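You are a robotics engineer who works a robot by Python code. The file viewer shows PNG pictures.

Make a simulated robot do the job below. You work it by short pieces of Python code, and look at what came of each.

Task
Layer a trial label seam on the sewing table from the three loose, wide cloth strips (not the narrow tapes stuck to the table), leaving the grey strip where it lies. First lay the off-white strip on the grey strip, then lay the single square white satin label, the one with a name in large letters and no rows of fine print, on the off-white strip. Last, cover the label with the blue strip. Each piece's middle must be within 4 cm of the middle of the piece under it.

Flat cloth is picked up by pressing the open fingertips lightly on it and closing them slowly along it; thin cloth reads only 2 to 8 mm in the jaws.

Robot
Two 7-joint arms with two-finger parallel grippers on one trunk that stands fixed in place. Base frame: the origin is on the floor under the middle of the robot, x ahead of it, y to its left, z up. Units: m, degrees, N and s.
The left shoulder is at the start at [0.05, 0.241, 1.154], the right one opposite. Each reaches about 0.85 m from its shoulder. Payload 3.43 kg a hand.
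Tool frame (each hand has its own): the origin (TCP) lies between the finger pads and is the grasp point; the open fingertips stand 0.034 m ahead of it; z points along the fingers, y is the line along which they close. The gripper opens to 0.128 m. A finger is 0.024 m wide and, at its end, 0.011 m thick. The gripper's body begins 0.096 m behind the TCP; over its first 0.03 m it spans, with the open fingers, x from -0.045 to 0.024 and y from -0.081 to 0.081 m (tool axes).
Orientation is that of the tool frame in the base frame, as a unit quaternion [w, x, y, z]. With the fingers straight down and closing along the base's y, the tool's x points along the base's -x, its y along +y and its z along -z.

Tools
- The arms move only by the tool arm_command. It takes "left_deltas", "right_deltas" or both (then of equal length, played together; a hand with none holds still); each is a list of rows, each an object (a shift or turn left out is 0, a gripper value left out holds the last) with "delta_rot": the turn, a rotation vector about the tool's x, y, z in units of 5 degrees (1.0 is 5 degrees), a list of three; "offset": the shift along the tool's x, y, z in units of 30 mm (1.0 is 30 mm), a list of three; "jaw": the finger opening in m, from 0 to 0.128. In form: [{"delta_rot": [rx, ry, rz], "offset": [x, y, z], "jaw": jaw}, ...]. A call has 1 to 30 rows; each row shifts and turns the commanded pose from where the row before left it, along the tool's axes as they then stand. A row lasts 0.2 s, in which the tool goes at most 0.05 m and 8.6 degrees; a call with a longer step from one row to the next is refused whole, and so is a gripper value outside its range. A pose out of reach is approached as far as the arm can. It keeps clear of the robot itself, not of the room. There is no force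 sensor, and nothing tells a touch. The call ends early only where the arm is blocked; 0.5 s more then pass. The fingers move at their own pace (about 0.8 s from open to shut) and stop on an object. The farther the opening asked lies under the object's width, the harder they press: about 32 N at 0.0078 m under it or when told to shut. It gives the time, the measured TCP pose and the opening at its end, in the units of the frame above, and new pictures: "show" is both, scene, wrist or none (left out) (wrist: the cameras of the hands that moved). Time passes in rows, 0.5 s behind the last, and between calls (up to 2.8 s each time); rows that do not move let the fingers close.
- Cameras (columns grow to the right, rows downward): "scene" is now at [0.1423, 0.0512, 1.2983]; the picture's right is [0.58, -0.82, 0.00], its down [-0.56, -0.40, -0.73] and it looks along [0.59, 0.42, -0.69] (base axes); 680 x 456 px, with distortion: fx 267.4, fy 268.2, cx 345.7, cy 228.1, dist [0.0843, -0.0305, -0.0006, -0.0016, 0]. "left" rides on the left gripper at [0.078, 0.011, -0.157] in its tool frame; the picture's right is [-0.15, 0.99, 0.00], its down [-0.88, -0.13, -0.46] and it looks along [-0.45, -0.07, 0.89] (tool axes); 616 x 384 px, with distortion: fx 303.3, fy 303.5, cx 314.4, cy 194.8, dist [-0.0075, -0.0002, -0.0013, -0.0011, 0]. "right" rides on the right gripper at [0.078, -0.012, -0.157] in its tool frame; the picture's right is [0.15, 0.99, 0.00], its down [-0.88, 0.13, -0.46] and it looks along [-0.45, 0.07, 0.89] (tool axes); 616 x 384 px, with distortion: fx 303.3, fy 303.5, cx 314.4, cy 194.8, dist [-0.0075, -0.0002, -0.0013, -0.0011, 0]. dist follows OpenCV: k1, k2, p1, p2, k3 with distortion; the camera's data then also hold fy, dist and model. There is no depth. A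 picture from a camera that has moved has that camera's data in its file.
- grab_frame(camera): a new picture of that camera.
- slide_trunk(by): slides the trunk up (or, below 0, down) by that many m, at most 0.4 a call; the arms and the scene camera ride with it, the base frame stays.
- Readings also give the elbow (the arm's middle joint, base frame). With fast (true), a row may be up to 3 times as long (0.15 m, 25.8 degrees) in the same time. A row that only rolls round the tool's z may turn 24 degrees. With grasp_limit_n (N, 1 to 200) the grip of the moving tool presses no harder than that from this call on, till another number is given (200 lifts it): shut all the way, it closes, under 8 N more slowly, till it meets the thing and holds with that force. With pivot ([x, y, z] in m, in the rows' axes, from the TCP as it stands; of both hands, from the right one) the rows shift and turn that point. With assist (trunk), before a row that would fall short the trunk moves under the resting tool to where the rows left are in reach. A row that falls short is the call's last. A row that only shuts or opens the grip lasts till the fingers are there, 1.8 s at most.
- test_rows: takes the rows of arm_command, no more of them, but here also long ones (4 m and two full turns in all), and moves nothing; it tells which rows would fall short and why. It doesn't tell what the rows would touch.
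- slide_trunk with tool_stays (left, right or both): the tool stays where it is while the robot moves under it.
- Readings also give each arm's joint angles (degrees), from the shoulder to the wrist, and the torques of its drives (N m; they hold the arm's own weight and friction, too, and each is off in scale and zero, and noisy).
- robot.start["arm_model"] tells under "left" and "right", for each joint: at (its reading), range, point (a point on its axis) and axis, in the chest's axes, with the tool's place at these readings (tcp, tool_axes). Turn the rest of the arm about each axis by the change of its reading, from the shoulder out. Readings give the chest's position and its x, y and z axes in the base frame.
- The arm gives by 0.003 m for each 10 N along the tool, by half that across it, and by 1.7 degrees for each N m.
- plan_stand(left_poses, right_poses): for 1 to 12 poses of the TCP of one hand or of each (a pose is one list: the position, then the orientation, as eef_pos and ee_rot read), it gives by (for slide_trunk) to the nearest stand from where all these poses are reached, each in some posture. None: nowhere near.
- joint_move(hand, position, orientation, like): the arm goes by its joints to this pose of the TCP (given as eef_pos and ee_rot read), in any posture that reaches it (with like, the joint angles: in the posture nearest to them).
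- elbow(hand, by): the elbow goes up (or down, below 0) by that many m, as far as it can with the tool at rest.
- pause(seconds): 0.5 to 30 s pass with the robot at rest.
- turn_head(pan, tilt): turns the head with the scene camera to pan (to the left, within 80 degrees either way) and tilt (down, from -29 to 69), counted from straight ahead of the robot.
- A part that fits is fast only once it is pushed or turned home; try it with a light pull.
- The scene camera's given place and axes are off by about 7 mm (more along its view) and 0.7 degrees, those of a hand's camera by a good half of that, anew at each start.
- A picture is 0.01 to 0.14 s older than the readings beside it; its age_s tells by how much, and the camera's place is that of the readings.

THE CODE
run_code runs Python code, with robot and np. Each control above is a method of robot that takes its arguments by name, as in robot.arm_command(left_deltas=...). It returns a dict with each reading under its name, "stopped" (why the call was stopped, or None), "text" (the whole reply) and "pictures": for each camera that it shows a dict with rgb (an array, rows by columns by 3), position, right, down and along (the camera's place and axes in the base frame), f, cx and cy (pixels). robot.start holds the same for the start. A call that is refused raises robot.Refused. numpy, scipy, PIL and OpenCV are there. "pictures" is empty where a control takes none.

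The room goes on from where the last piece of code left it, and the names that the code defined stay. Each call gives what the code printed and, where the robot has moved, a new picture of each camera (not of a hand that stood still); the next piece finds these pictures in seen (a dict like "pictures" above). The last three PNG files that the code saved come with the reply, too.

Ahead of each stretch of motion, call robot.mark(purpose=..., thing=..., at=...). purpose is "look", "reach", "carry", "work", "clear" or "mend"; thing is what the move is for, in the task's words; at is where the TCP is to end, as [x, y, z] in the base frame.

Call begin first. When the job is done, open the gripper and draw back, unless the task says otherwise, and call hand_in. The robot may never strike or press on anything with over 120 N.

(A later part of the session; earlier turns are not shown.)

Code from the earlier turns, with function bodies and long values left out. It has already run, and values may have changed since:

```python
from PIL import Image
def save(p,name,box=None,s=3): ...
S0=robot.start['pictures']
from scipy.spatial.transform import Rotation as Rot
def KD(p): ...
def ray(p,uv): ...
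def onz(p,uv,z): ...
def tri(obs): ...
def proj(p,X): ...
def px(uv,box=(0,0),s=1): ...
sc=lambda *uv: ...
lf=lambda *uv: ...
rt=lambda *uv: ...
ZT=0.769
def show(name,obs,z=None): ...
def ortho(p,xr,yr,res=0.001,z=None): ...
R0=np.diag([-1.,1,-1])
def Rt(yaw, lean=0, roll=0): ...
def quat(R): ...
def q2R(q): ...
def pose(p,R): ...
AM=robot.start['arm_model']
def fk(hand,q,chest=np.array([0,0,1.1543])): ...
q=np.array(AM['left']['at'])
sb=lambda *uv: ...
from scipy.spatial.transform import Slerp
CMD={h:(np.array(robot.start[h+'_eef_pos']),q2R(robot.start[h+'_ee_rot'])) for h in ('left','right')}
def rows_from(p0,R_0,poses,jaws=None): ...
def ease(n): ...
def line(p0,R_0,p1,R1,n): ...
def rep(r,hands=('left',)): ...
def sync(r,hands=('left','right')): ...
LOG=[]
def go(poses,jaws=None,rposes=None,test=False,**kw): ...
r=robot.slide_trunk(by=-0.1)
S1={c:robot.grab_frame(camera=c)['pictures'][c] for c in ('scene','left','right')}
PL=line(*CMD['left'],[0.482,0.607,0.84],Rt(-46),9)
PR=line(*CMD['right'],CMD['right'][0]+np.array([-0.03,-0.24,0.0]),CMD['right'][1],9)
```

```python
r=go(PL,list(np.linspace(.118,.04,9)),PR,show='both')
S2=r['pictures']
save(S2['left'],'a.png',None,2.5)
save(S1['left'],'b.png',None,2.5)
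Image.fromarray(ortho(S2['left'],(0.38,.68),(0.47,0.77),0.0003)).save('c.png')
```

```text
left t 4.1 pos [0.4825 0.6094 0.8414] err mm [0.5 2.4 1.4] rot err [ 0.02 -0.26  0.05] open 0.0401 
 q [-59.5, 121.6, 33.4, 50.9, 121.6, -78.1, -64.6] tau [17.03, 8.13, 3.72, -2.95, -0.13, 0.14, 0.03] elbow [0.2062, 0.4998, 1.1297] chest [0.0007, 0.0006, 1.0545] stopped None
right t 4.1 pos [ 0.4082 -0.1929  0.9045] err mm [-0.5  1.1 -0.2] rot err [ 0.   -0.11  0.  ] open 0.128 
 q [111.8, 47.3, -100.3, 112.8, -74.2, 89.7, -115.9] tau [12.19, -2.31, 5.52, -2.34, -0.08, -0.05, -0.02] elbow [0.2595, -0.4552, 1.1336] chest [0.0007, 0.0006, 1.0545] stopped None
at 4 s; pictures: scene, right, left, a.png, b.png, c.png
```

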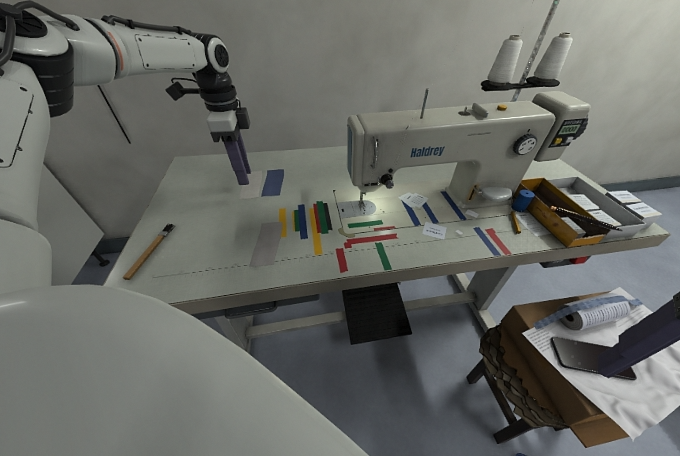

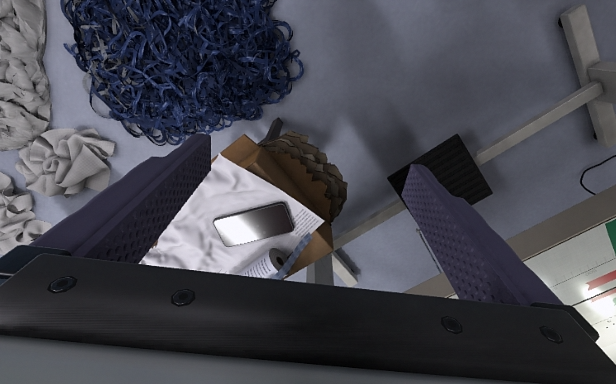

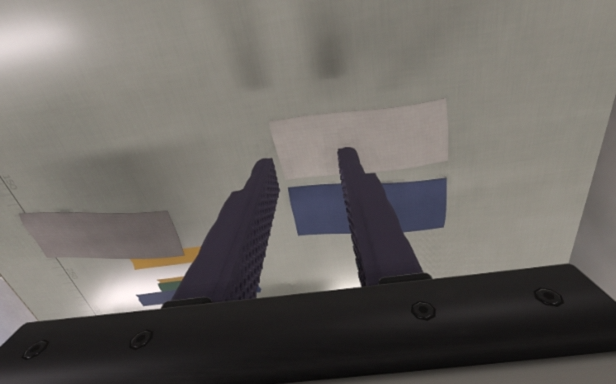

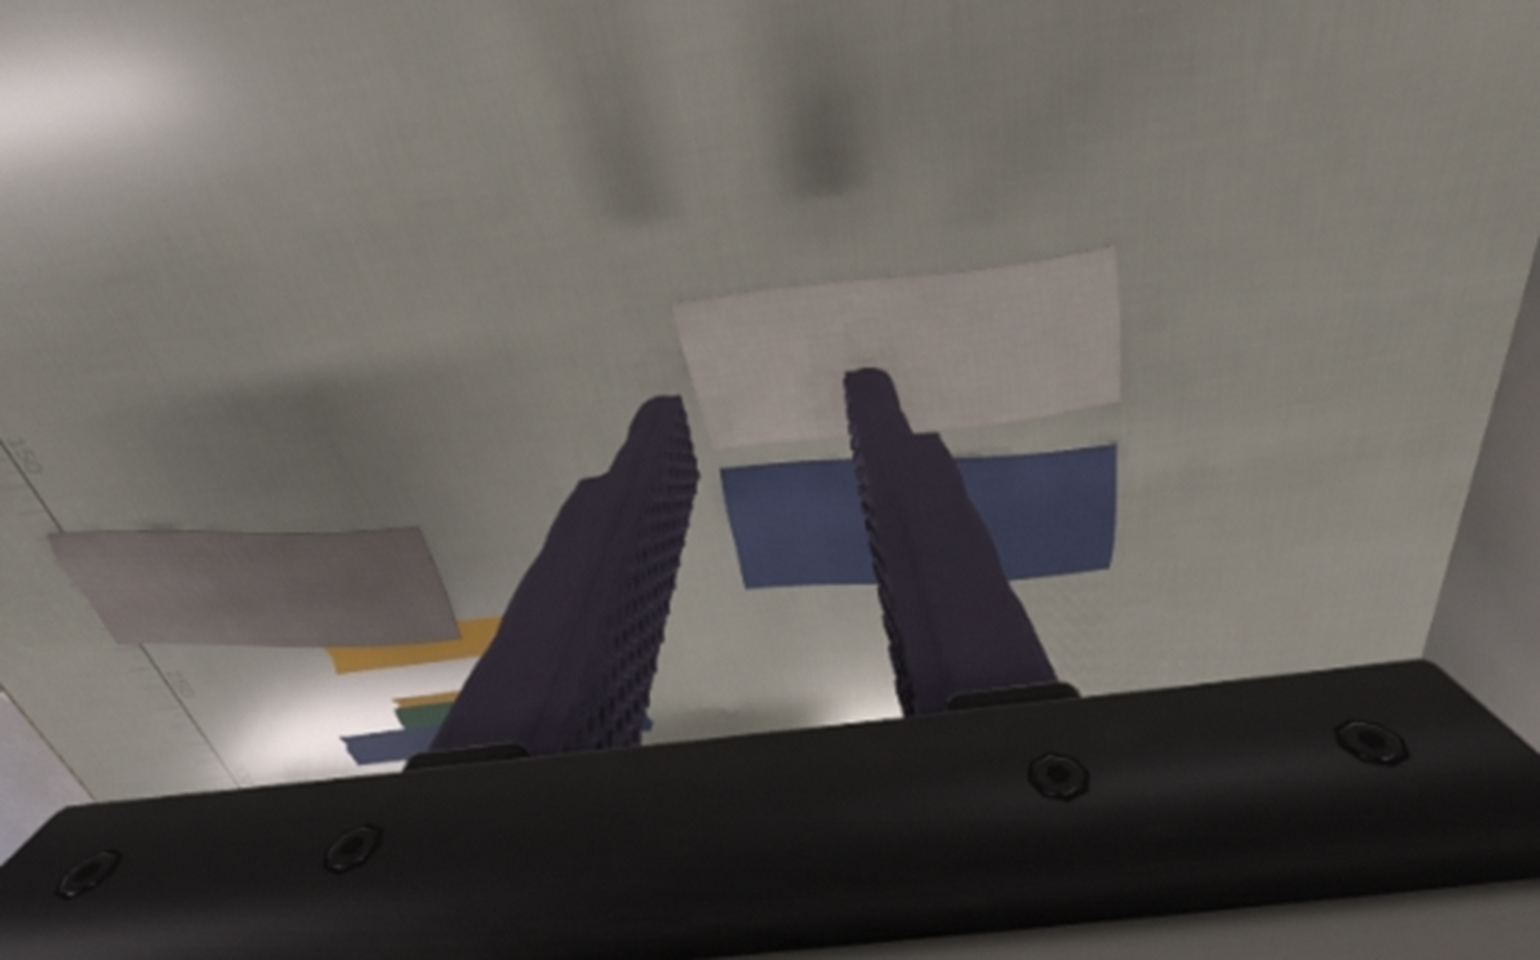

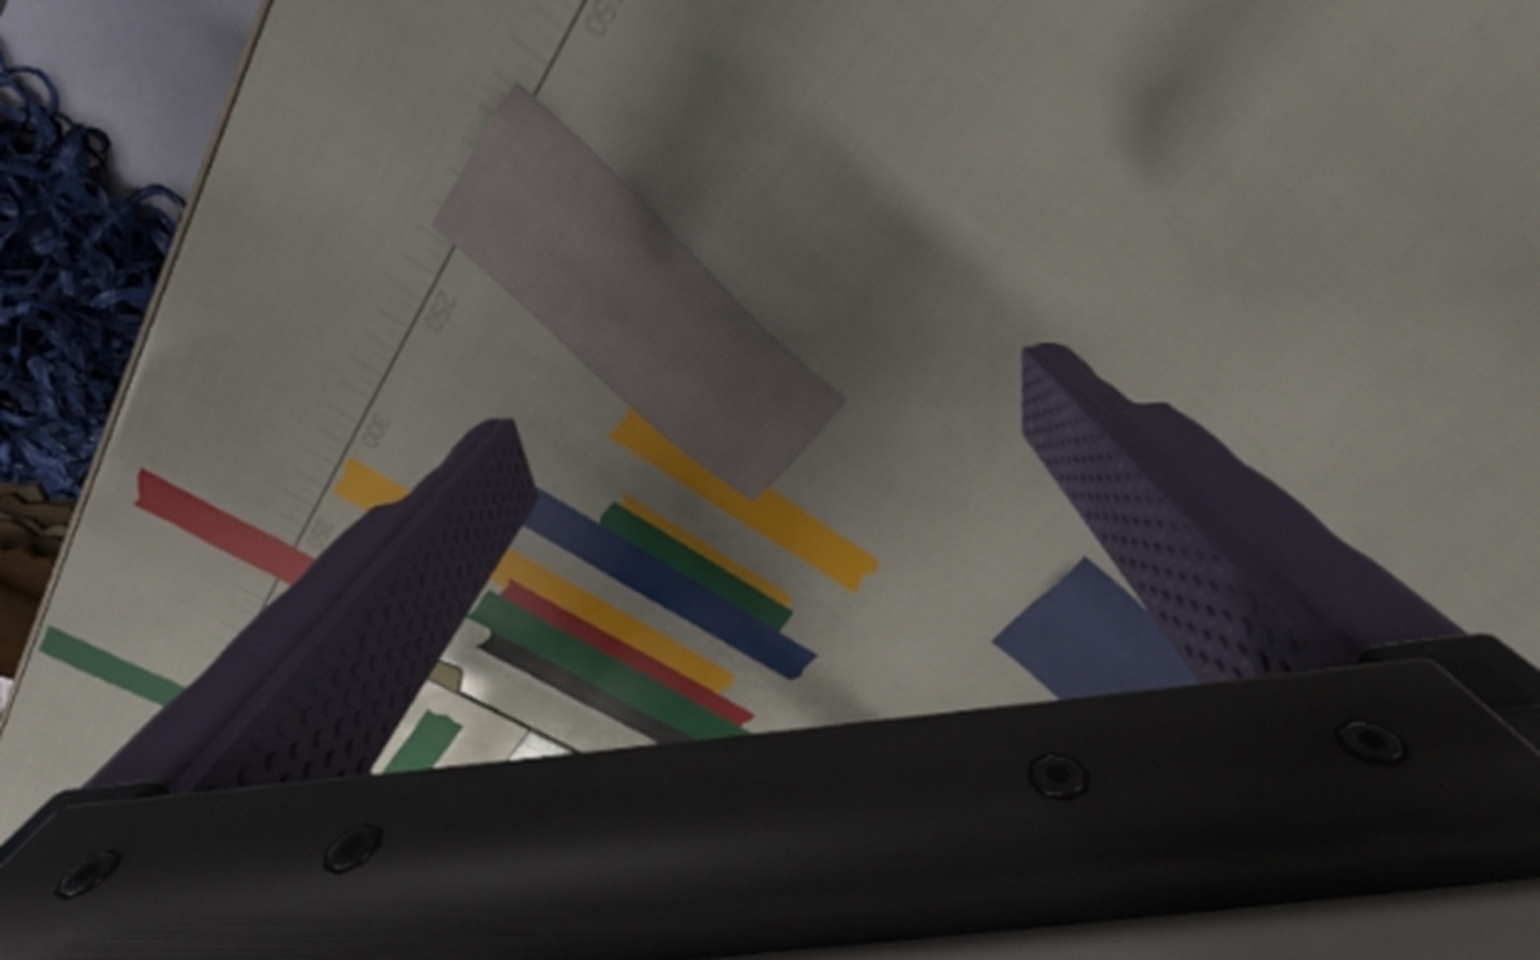

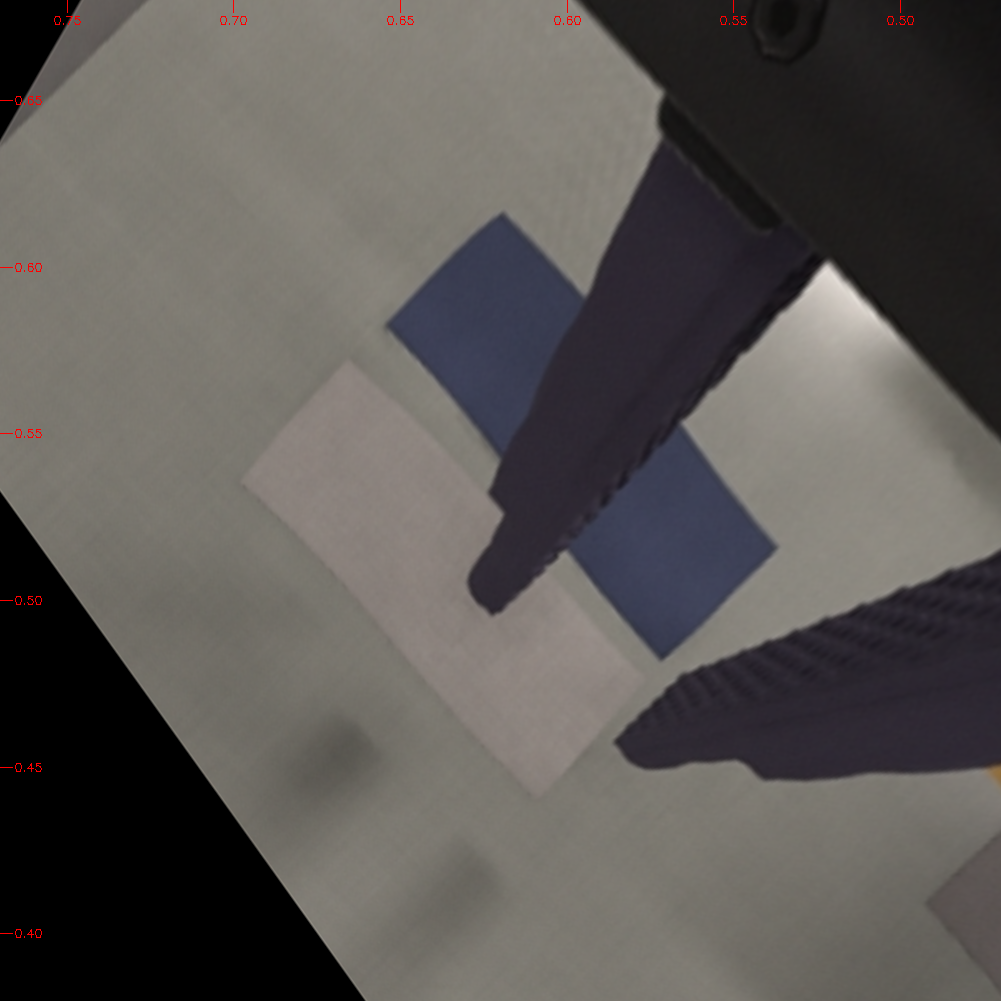

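```python
from scipy.optimize import least_squares
S2={c:robot.grab_frame(camera=c)['pictures'][c] for c in ('scene','left')}
l0=lambda *uv:('L',S0['left'],px(uv,(0,0),2.5));l1=lambda *uv:('L',S1['left'],px(uv,(0,0),2.5));l2=lambda *uv:('L',S2['left'],px(uv,(0,0),2.5))
s0=lambda *uv:('S',)+sc(*uv); r0=lambda *uv:('R',)+rt(*uv)
OBS={'gNL':[l0(596,87),l1(517,83),l2(49,535),s0(360,488)],
'gNR':[l0(531,188),l1(432,226),l2(119,644),s0(423,483),r0(1370,57)],
'gFR':[l0(762,399),l1(753,500),l2(461,639),s0(441,357),r0(1403,369)],
'gFL':[l0(829,321),l1(846,399),l2(418,527),s0(389,362)],
'bNL':[l0(1013,447),l1(1085,557),l2(720,468),('S',)+sb(406,582)],
'bNR':[l0(945,516),l1(992,641),l2(745,589)],
'bFR':[l0(1104,654),l2(1110,568),('S',)+sb(647,245)],
'yNR':[l0(655,349),l1(609,436),l2(338,674)],
'btNL':[l0(592,386),l2(340,738),s0(495,408),r0(1252,299)],
'btFR':[l0(793,549),l1(796,680),s0(504,304),r0(1299,551)],
'redNL':[l0(304,375),l1(141,467),s0(601,506),r0(957,184)],
'redNR':[l0(295,406),l1(135,503),s0(622,502),r0(915,214)],
'green':[l0(219,505),l1(50,626),s0(722,498),r0(721,311)],
'yelNL':[l0(461,366),l1(350,458),s0(533,455),r0(1137,232)],
'hole':[l0(622,632),s0(608,321),r0(1049,601)],
'wNL':[l2(674,304),('S',)+sb(165,617)],'wFL':[l2(1114,246),('S',)+sb(222,290)],
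'lab1':[s0(884,409),r0(473,628)],'lab2':[s0(889,372),r0(477,706)],'scrap':[s0(923,387),r0(414,699)]}
def corr(p,d):
    B=np.stack([p['right'],p['down'],p['along']],1);B2=B@Rot.from_rotvec(d[3:]).as_matrix()
    q=dict(p);q['position']=p['position']+B@d[:3];q['right'],q['down'],q['along']=B2.T;return q
# fingertip inner corners (tool frame), as seen at the start and now
def tipobs(r,p,op,uvs):
    P=np.array(r['left_eef_pos']);R=q2R(r['left_ee_rot'])
    return [(p,P+R@np.array([sx*.011,sy*op/2,.034]),px(uv,(0,0),2.5)) for (sx,sy),uv in uvs.items()]
TIP=tipobs(robot.start,S0['left'],.1282,{(1,-1):(513,418),(-1,-1):(538,495),(1,1):(1021,348),(-1,1):(1022,433)})
for p,X,uv in TIP: print(proj(p,X)[0].round(1),np.round(uv,1))
def BA(OBS,zprior=None,tips=True):
    names=list(OBS);X0=[onz(OBS[n][0][1],OBS[n][0][2],ZT)[:2] for n in names]
    def res(x):
        D={'L':x[0:6],'S':x[6:12],'R':x[12:18]};z=x[18];out=[]
        for i,n in enumerate(names):
            X=np.r_[x[19+2*i:21+2*i],z]
            for c,p,uv in OBS[n]: out+=list((proj(corr(p,D[c]),X)[0]-uv)/.7)
        if tips:
            for p,X,uv in TIP: out+=list((proj(corr(p,D['L']),X)[0]-uv)/2.)
        for c,s in (('L',.6),('S',1),('R',.6)): out+=list(D[c][:3]/(.005*s))+list(D[c][3:]/(np.radians(.5)*s))
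        if zprior: out.append((z-zprior)/.0007)
        return np.array(out)
    s=least_squares(res,np.r_[np.zeros(18),ZT,np.ravel(X0)],x_scale=.001)
    cov=np.linalg.inv(s.jac.T@s.jac);x=s.x
    print('z',x[18].round(4),'+-',np.sqrt(cov[18,18]).round(4),'rms',np.sqrt(np.mean(s.fun**2)).round(2))
    D={'L':x[0:6],'S':x[6:12],'R':x[12:18]}
    for c in D: print(c,(D[c][:3]*1000).round(1),np.degrees(D[c][3:]).round(2))
    return D,x[18],{n:x[19+2*i:21+2*i] for i,n in enumerate(names)}
D,z,PT=BA(OBS,tips=False);D,z,PT=BA(OBS)
for n in PT: print(n,PT[n].round(4))
ZT=z
L2=corr(S2['left'],D['L']);u=lambda *uv:(L2,px(uv,(0,0),2.5))
W=show('white',[u(674,304),u(716,450),u(1120,401),u(1114,246)])
B=show('blue',[u(720,468),u(745,589),u(1110,568),u(1117,444)])
G=show('grey',[u(49,535),u(119,644),u(461,639),u(418,527)])
save(S2['scene'],'a.png',(320,80,680,280),4)
```

```text
[217.  167.4] [204.9 166.9]
[226.  196.1] [214.9 197.7]
[408.6 140.5] [408.1 138.9]
[408.8 171.6] [408.5 172.9]
z 0.7639 +- 0.0025 rms 0.51
L [5.1 2.8 3.8] [ 0.34  0.02 -0.13]
S [  0.8   0.2 -12. ] [-0.25  0.33  0.08]
R [-1.6  1.3  1.5] [-0.28  0.22  0.09]
z 0.759 +- 0.0013 rms 0.56
L [4.2 0.5 8.2] [ 0.35  0.08 -0.26]
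S [  1.2   1.9 -10.5] [-0.38  0.34 -0.06]
R [-2.   0.4  4.1] [-0.26  0.1  -0.08]
gNL [0.3102 0.4103]
gNR [0.3426 0.3742]
gFR [0.4473 0.4538]
gFL [0.4148 0.49  ]
bNL [0.4881 0.5707]
bNR [0.522  0.5359]
bFR [0.6235 0.6202]
yNR [0.4163 0.4097]
btNL [0.4293 0.3773]
btFR [0.5306 0.4569]
redNL [0.405  0.2465]
redNR [0.4182 0.2362]
green [0.4639 0.1748]
yelNL [0.4116 0.3199]
hole [0.5702 0.3574]
wNL [0.4462 0.6089]
wFL [0.5417 0.6987]
lab1 [0.6217 0.1062]
lab2 [0.6642 0.1166]
scrap [0.6646 0.0867]
white [[0.4462, 0.6089], [0.4831, 0.5759], [0.579, 0.6663], [0.5417, 0.6987]] mid [0.5125 0.6375 0.759 ] sides [0.1311, 0.0494, 0.1318, 0.0494] ang [-136.7, -41.8, 43.3, 139.0]
blue [[0.4878, 0.5712], [0.5221, 0.5358], [0.6236, 0.62], [0.5894, 0.6553]] mid [0.5557 0.5956 0.759 ] sides [0.1319, 0.0493, 0.1319, 0.0491] ang [-140.4, -45.9, 39.7, 134.1]
grey [[0.31, 0.4102], [0.3427, 0.3743], [0.4478, 0.4538], [0.4148, 0.4903]] mid [0.3788 0.4322 0.759 ] sides [0.1319, 0.0486, 0.1318, 0.0492] ang [-142.6, -47.7, 37.1, 132.2]
at 4 s; pictures: a.png
```

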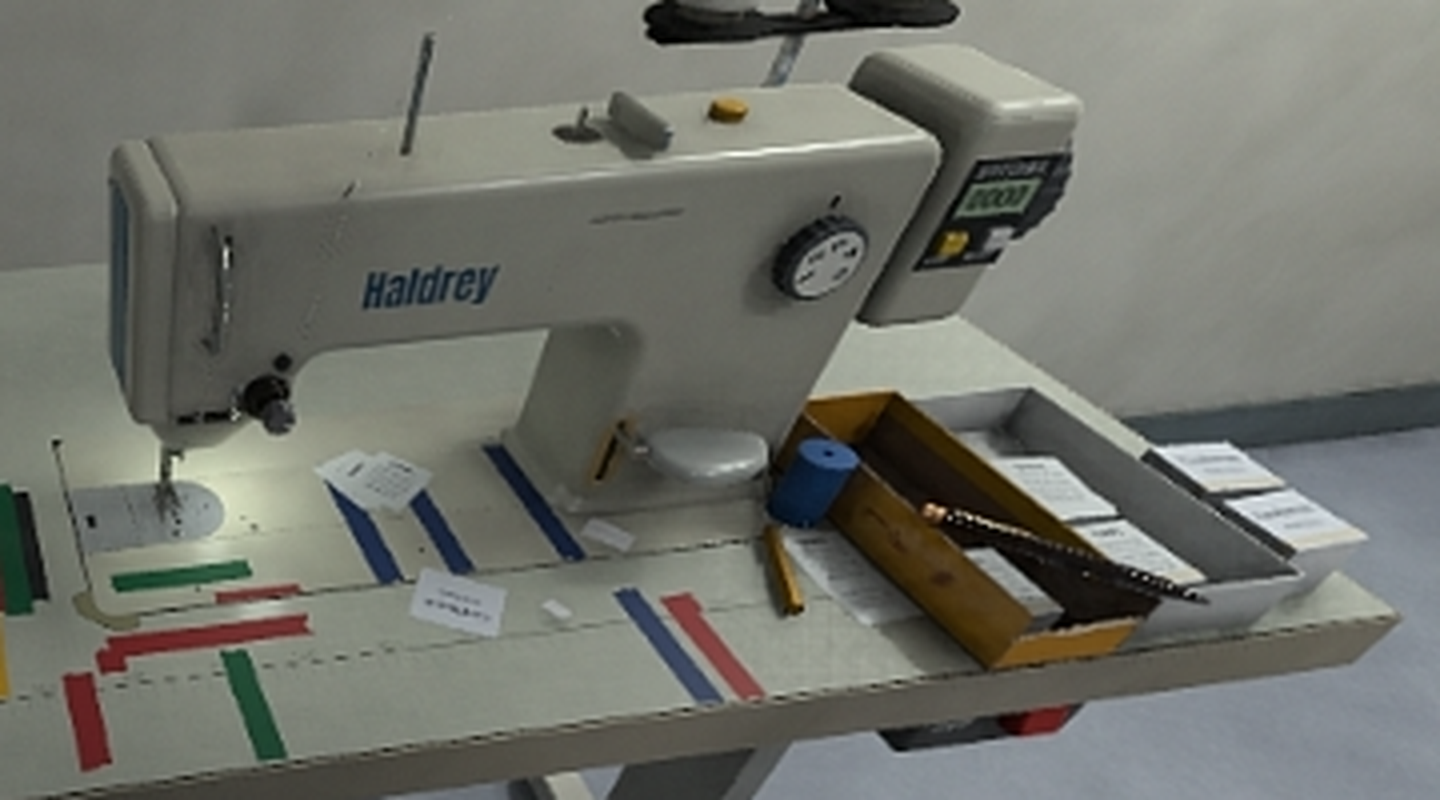

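```python
g=robot.grab_frame(camera='left');print(g['text'][:400])
if 'left_eef_pos' in g: print(g['left_eef_pos'])
CMD['left']=(np.array([0.4823,0.6088,0.8408]),Rt(-46))
uv=lambda a:np.array([np.cos(np.radians(a)),np.sin(np.radians(a)),0])
gw=W.mean(0)-.033*uv(43.3)
robot.mark(purpose='reach',thing='off-white strip',at=[float(gw[0]),float(gw[1]),0.793])
r=go(line(*CMD['left'],[gw[0],gw[1],.799],Rt(-46.7),5),show='both')
save(r['pictures']['left'],'a.png',(200,60,520,260),4)
```

```text
taken
left t 5.6 pos [0.4895 0.6142 0.7988] err mm [ 1.  -0.6 -0.2] rot err [ 0.11 -0.05  0.22] open 0.0401 
 q [-66.2, 124.8, 29.7, 46.3, 129.2, -72.7, -69.3] tau [17.02, 6.45, 3.67, -3.22, -0.16, 0.22, 0.01] elbow [0.2275, 0.4887, 1.1123] chest [-0.0013, 0.0006, 1.0532] stopped None
at 6 s; pictures: scene, left, a.png
```

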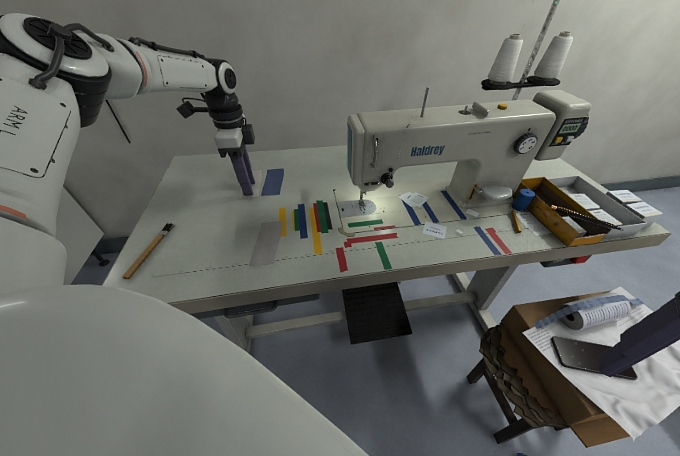

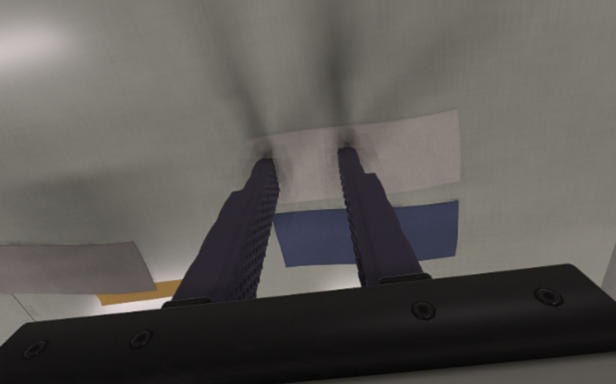

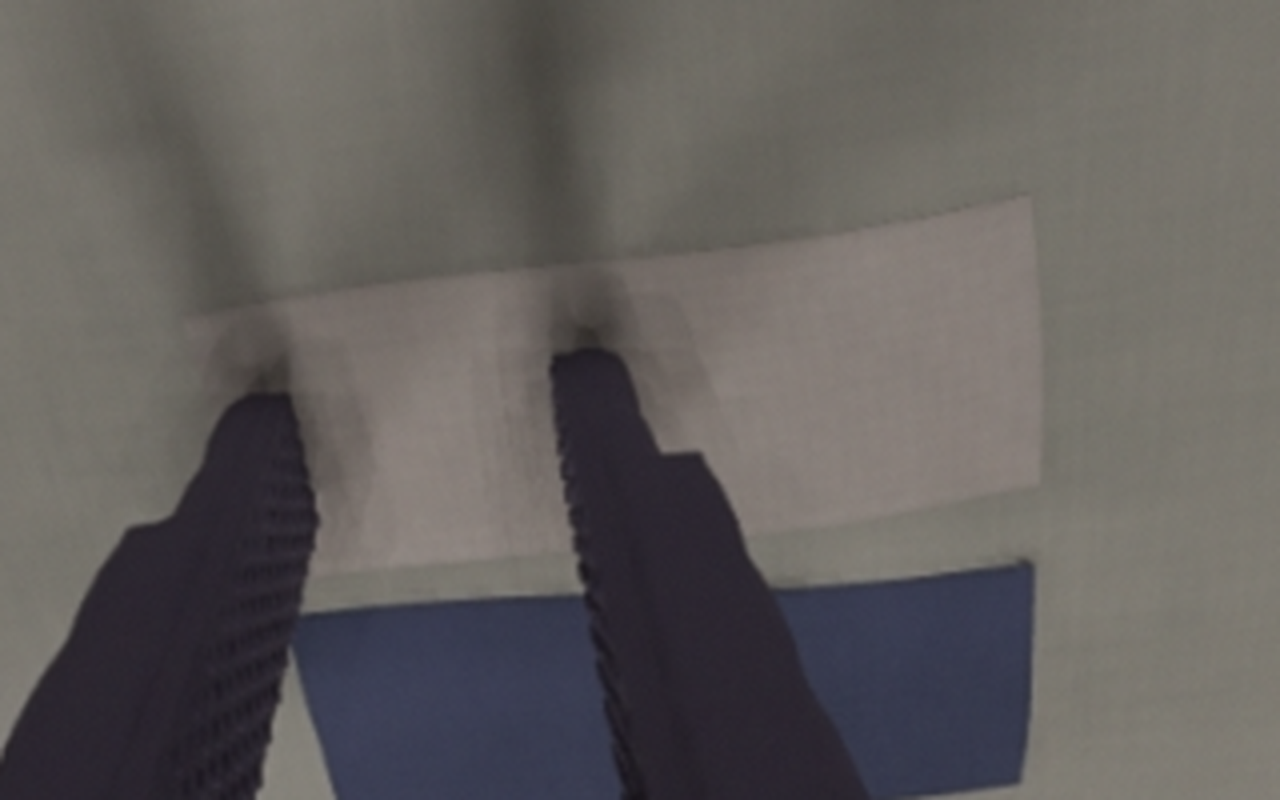

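```python
def jac(r,h='left'):
    q=np.array(r[h+'_joint angles']);ch=np.array(r['chest position']);p0,R_0,_=fk(h,q,ch);J=[]
    for i in range(7):
        q2=q.copy();q2[i]+=.01;J.append((fk(h,q2,ch)[0]-p0)/np.radians(.01))
    return np.array(J)
print(jac(r)[:,2].round(3))
r=go(line(*CMD['left'],[gw[0],gw[1],.7935],Rt(-46.7),2),show='wrist')
save(r['pictures']['left'],'a.png',(200,60,520,260),4)
```

```text
[ 0.439  0.151  0.166 -0.187  0.     0.    -0.   ]
left t 6.2 pos [0.4889 0.6156 0.7951] err mm [0.4 0.8 1.6] rot err [-0.05 -0.11  0.22] open 0.0401 
 q [-66.9, 125.7, 27.5, 45.6, 131.8, -71.5, -70.3] tau [14.93, 6.35, 2.49, -2.95, -0.01, 0.28, -0.04] elbow [0.232, 0.4871, 1.1129] chest [-0.0002, -0.0004, 1.0554] stopped None
at 6 s; pictures: scene, left, a.png
```

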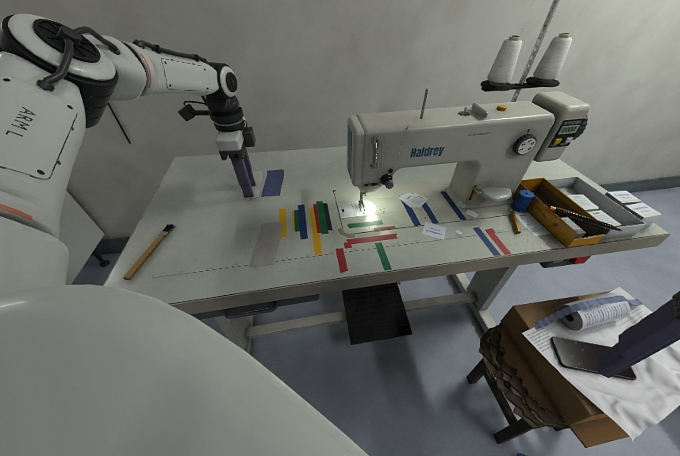

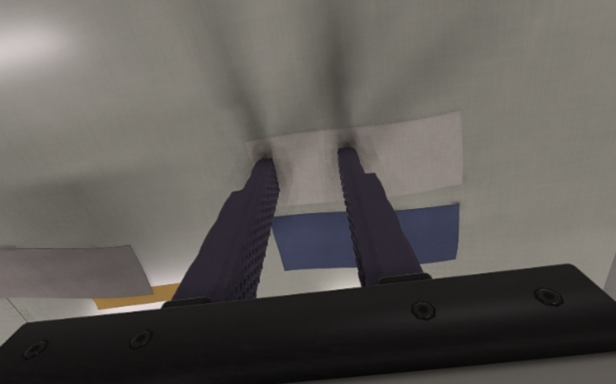

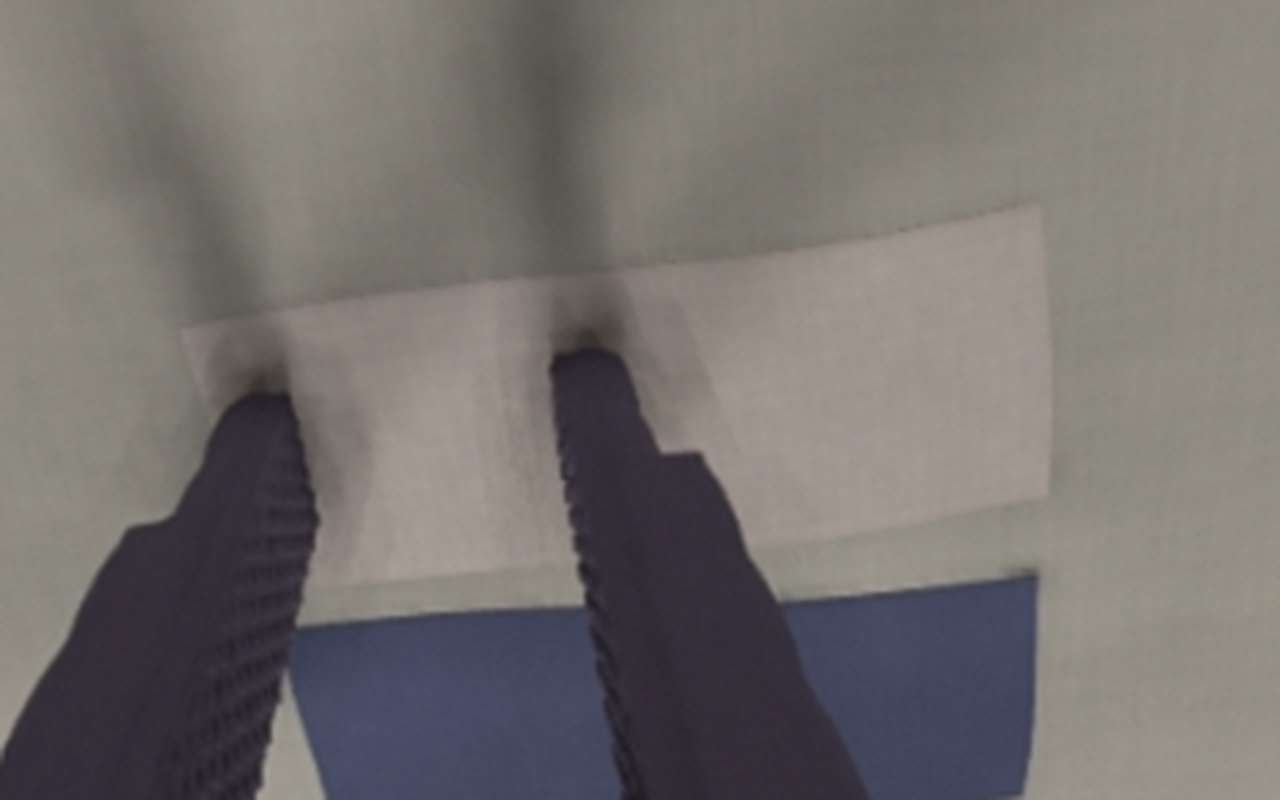

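```python
c=CMD['left']
r=go([c]*10,list(np.linspace(.035,0,8))+[0,0],show='wrist')
save(r['pictures']['left'],'a.png',(200,60,520,260),4)
save(robot.grab_frame(camera='scene')['pictures']['scene'],'b.png',(200,140,330,280),7)
```

```text
left t 10.4 pos [0.4897 0.6149 0.7952] err mm [1.2 0.1 1.7] rot err [-0.41 -0.07 -0.18] open 0.0016 
 q [-66.5, 125.5, 27.4, 46.2, 131.4, -71.1, -69.6] tau [14.3, 5.67, 2.79, -2.43, 0.27, -0.02, 0.01] elbow [0.2288, 0.4863, 1.1136] chest [-0.0, -0.0003, 1.0552] stopped None
at 12 s; pictures: scene, left, a.png, b.png
```

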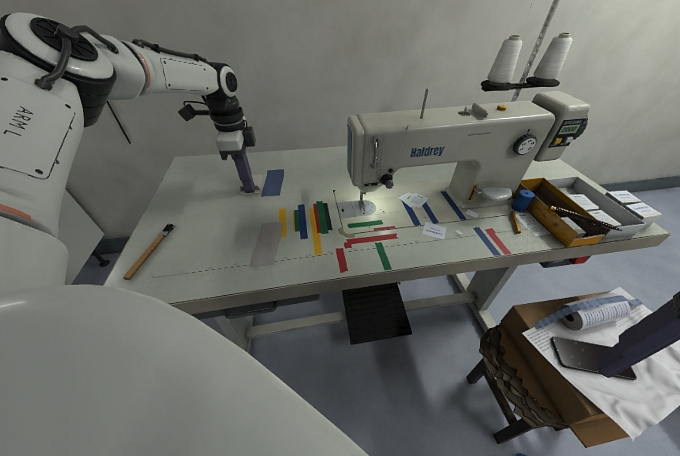

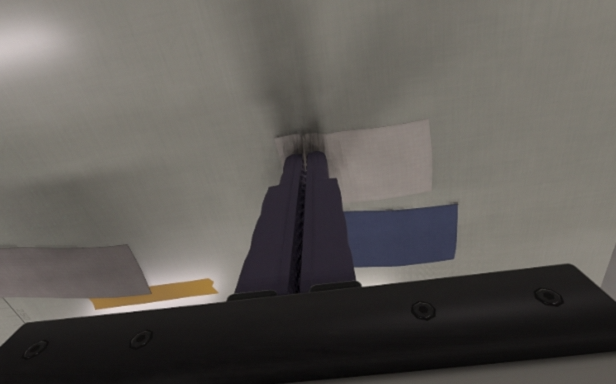

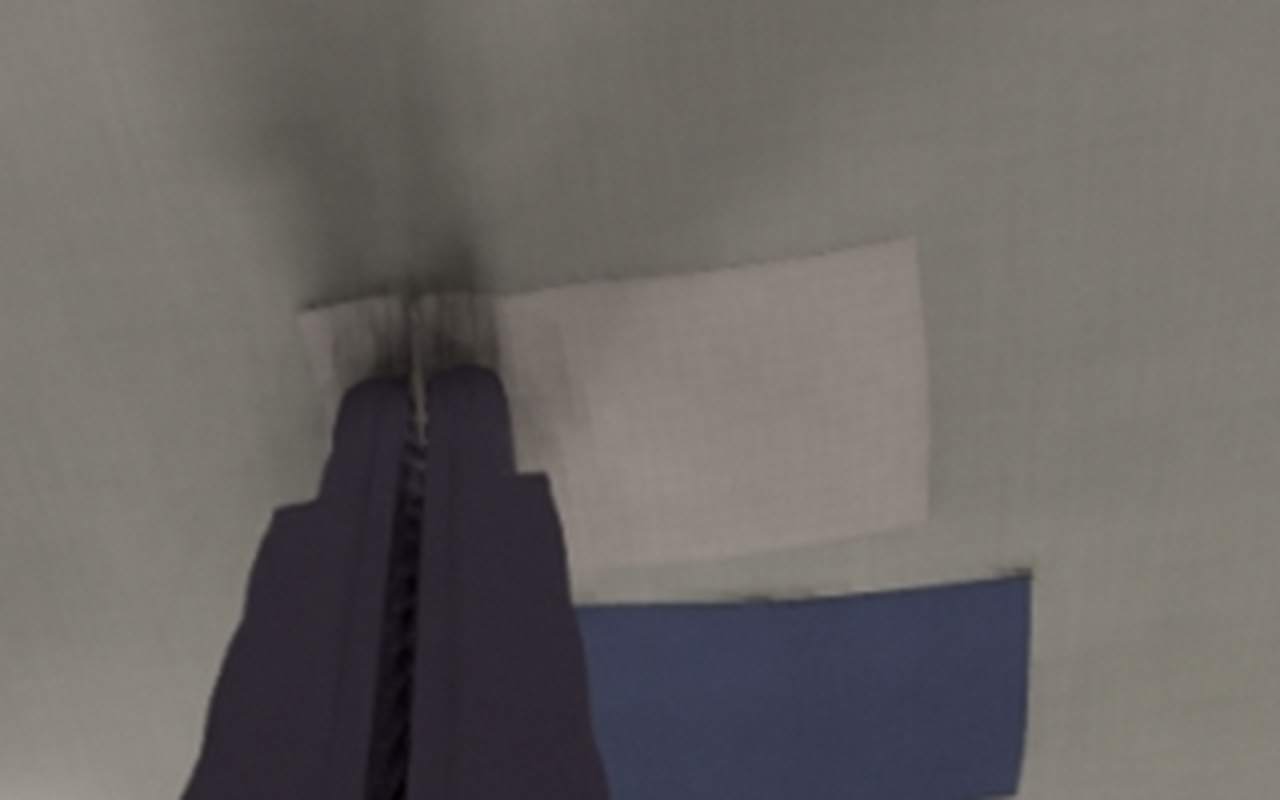

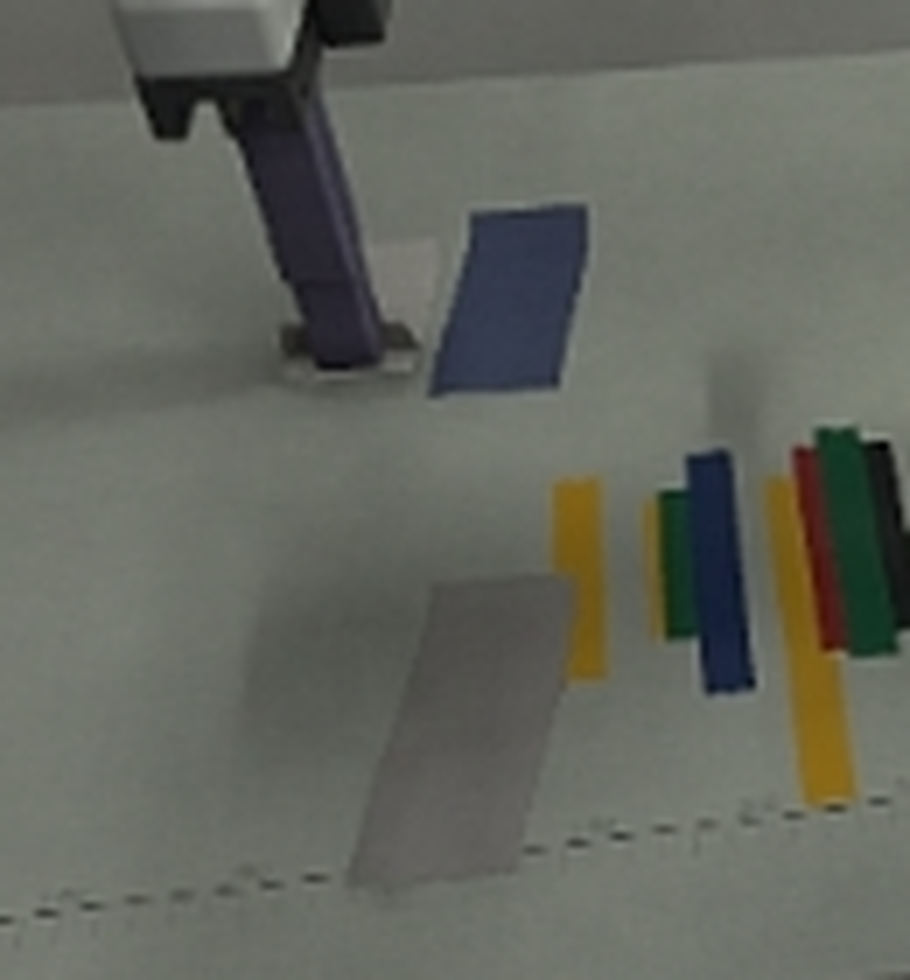

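```python
ZT=0.760
GM=G.mean(0);GM[2]=0;gd=uv(37.1)
def bez(P,R_0,R1,n):
    P=[np.array(p,float) for p in P];sl=Slerp([0,1],Rot.from_matrix([R_0,R1]))
    def f(t):
        Q=P
        while len(Q)>1: Q=[a+(b-a)*t for a,b in zip(Q[:-1],Q[1:])]
        return Q[0]
    T=np.linspace(0,1,400);X=np.array([f(t) for t in T]);S=np.r_[0,np.cumsum(np.linalg.norm(np.diff(X,axis=0),axis=1))];S/=S[-1]
    return [(f(np.interp(s,S,T)),sl(min(1,s*s*(3-2*s))).as_matrix()) for s in ease(n)]
Z=lambda z:np.array([0,0,z])
p0=CMD['left'][0];p1=GM+.0*gd+Z(.89)
robot.mark(purpose='carry',thing='off-white strip',at=[float(v) for v in GM-.025*gd+Z(.797)])
P=bez([p0,p0+Z(.10),p0+Z(.105)-.03*uv(43),p1],CMD['left'][1],Rt(-52.9),14)
go(P,test=True)
r=go(P,show='both')
save(r['pictures']['left'],'a.png',(150,40,520,280),3.5)
save(r['pictures']['scene'],'b.png',(200,140,330,280),7)
```

```text
every row is in reach
left t 15.8 pos [0.3772 0.4332 0.8891] err mm [-1.6  1.  -0.9] rot err [ 0.31  0.1  -0.18] open 0.0016 
 q [-11.4, 115.4, 7.3, 109.2, 112.4, -77.7, -31.7] tau [10.01, 13.13, 6.17, -2.45, 0.1, -0.14, -0.07] elbow [0.0966, 0.5207, 1.1814] chest [-0.0001, 0.0001, 1.0548] stopped None
at 16 s; pictures: scene, left, a.png, b.png
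```

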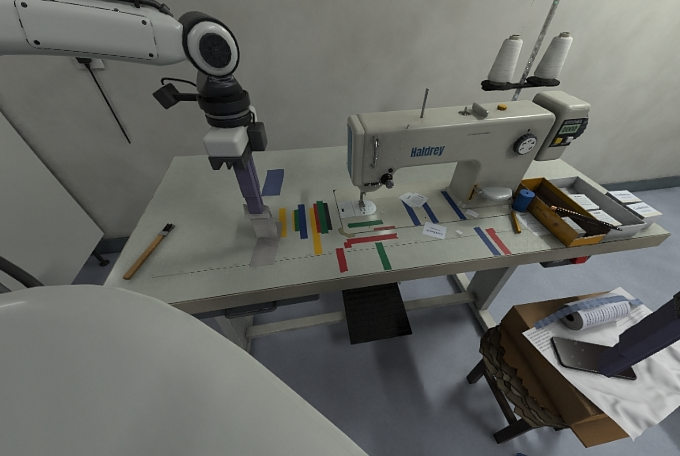

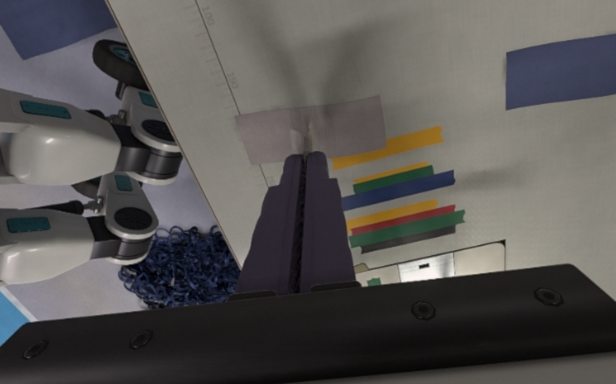

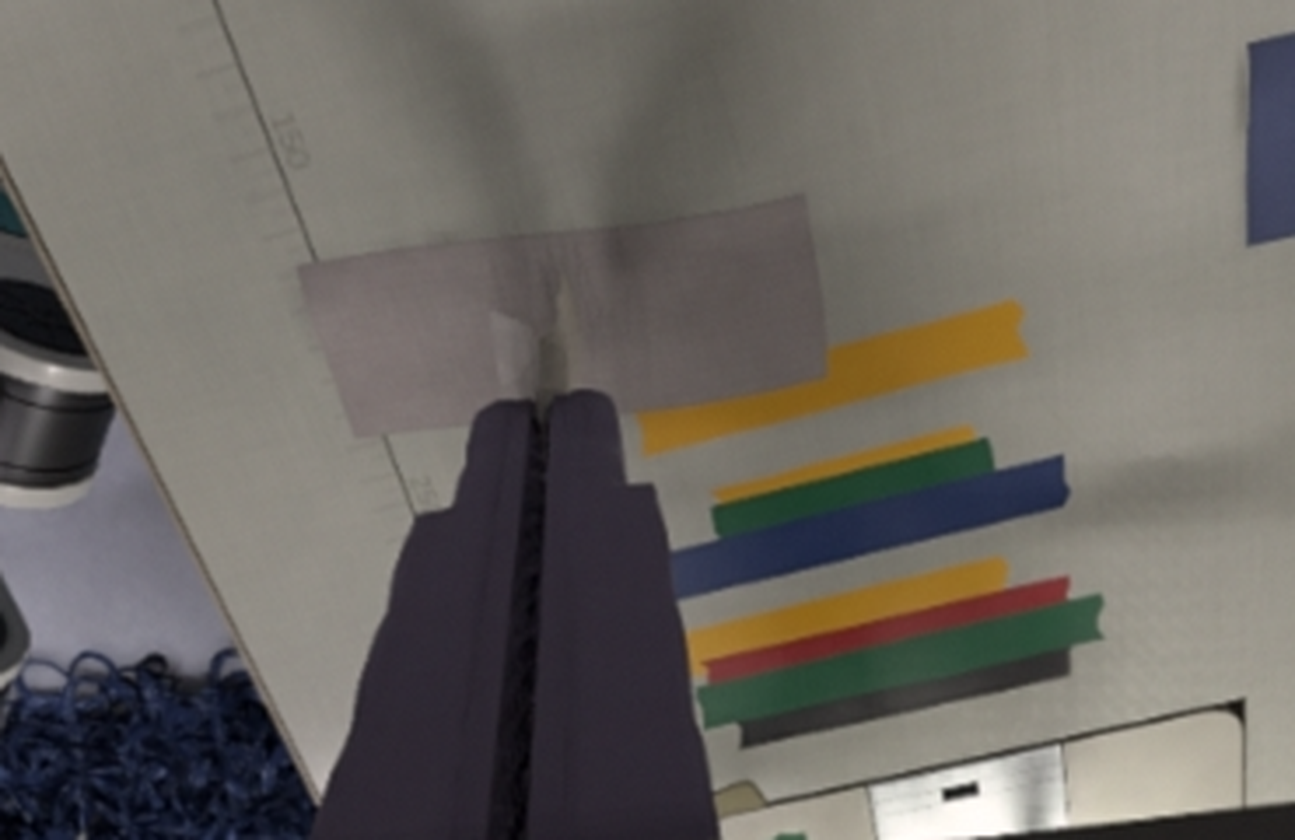

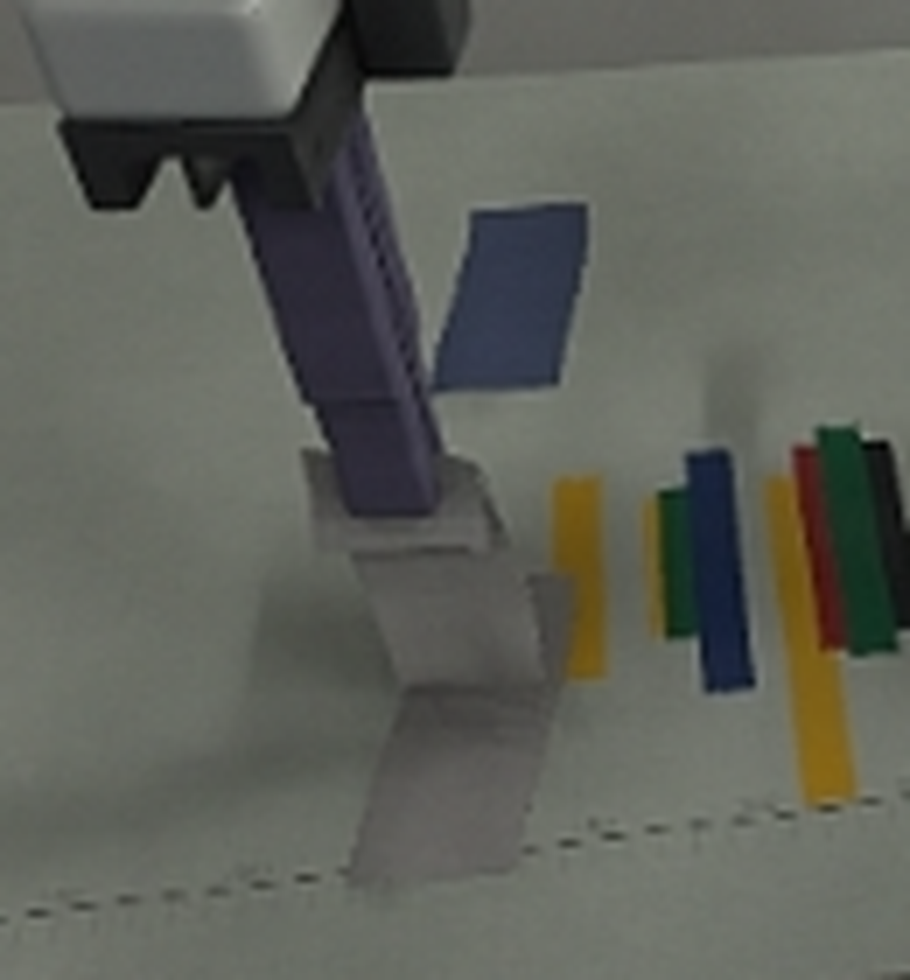

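```python
S3={c:robot.grab_frame(camera=c)['pictures'][c] for c in ('scene','left')}
Sc=corr(S3['scene'],D['S']);Lc=corr(S3['left'],D['L'])
x,res=tri([(Sc,px((402,688),(200,140),7)),(Lc,px((558,262),(150,40),3.5))]);gn=uv(127.1)
print(x,res,'s,n',(x-GM)@gd,(x-GM)@gn)
for q_ in [(402,688),(545,690),(318,550),(488,552)]:
    o,d=ray(Sc,px(q_,(200,140),7));t=((GM-o)@gd+.001)/(d@gd);X=o+t*d;print(q_,X.round(4),'n',((X-GM)@gn).round(4))
u=lambda *uv:(Lc,px(uv,(150,40),3.5))
show('grey',[u(298,266),u(355,439),u(829,377),u(805,194)],.760)
im=Image.fromarray(S3['left']['rgb'].astype(np.uint8)).crop((270,90,350,170)).resize((960,960),Image.BICUBIC)
from PIL import ImageOps
ImageOps.autocontrast(im).save('a.png')
```

```text
[0.36813323 0.44786046 0.77104148] [0.0002, 0.0002] s,n 0.0009373039811563148 0.018986478682583293
(402, 688) [0.3681 0.4481 0.7709] n 0.0192
(545, 690) [0.3948 0.4127 0.7685] n -0.0252
(318, 550) [0.3612 0.4571 0.8298] n 0.0305
(488, 552) [0.3908 0.418  0.8279] n -0.0185
grey [[0.3107, 0.4115], [0.3432, 0.3747], [0.4486, 0.4548], [0.4155, 0.4911]] mid [0.3795 0.4331 0.76  ] sides [0.1316, 0.0491, 0.1324, 0.0492] ang [-142.8, -48.5, 37.2, 132.4]
at 16 s; pictures: a.png
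```

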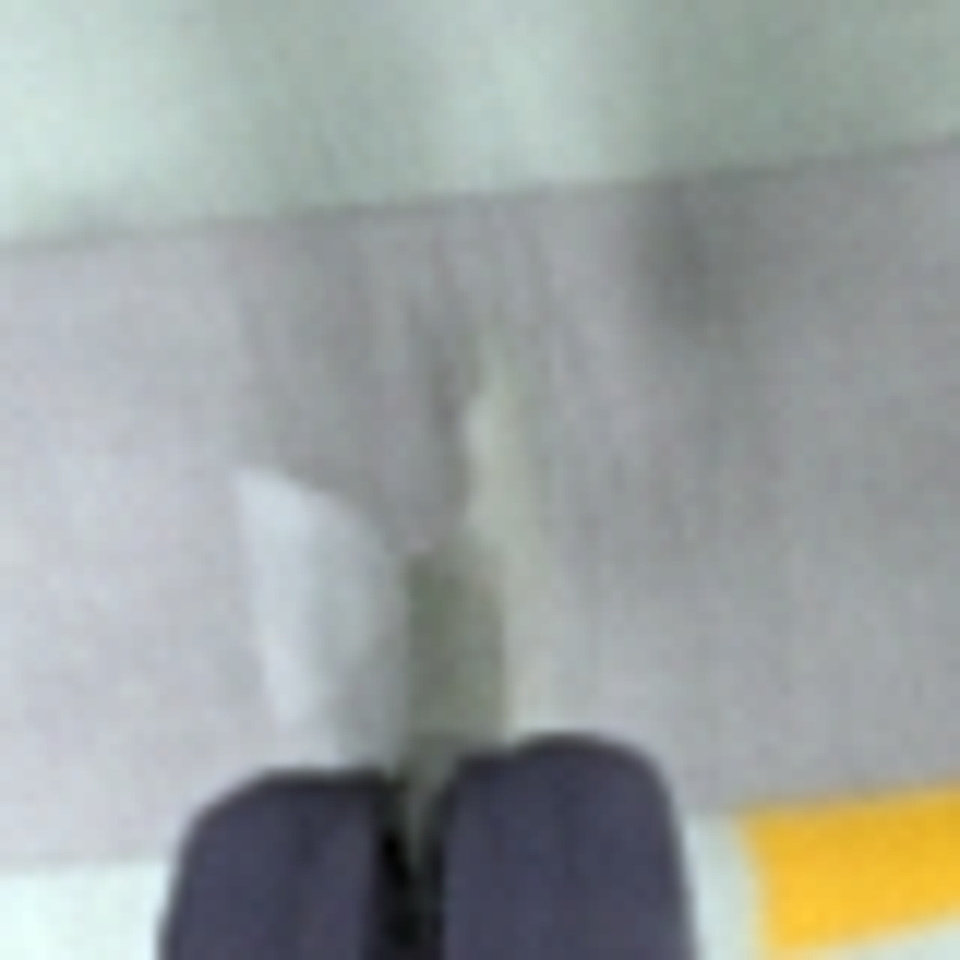

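```python
from scipy.interpolate import PchipInterpolator
GM=np.array([.3792,.4327,0])
def sh(s,h,n=0.001,base=.7955): return GM+s*gd+n*gn+Z(base+h)
RG=Rt(-52.9)
way=[(.012,.094),(.032,.094),(.052,.093),(.066,.090),(.071,.084),(.069,.079),(.062,.074),(.052,.067),(.041,.059),(.030,.051),(.019,.043),(.008,.034),(-.002,.026),(-.010,.019),(-.014,.012),(-.014,.006),(-.014,.002)]
r=go([(sh(*w),RG) for w in way],show='both')
save(r['pictures']['left'],'a.png',(150,40,520,280),3.5)
save(r['pictures']['scene'],'b.png',(220,170,330,280),8)
```

```text
left t 20.0 pos [0.3687 0.4253 0.7968] err mm [ 1.3  0.2 -0.7] rot err [0.1  0.21 0.08] open 0.0016 
 q [-22.6, 113.0, 4.2, 113.3, 103.2, -64.2, -27.3] tau [10.68, 12.02, 5.68, -1.0, -0.16, 0.16, -0.01] elbow [0.1168, 0.5268, 1.1604] chest [-0.0002, 0.0001, 1.0546] stopped None
at 20 s; pictures: scene, left, a.png, b.png
```

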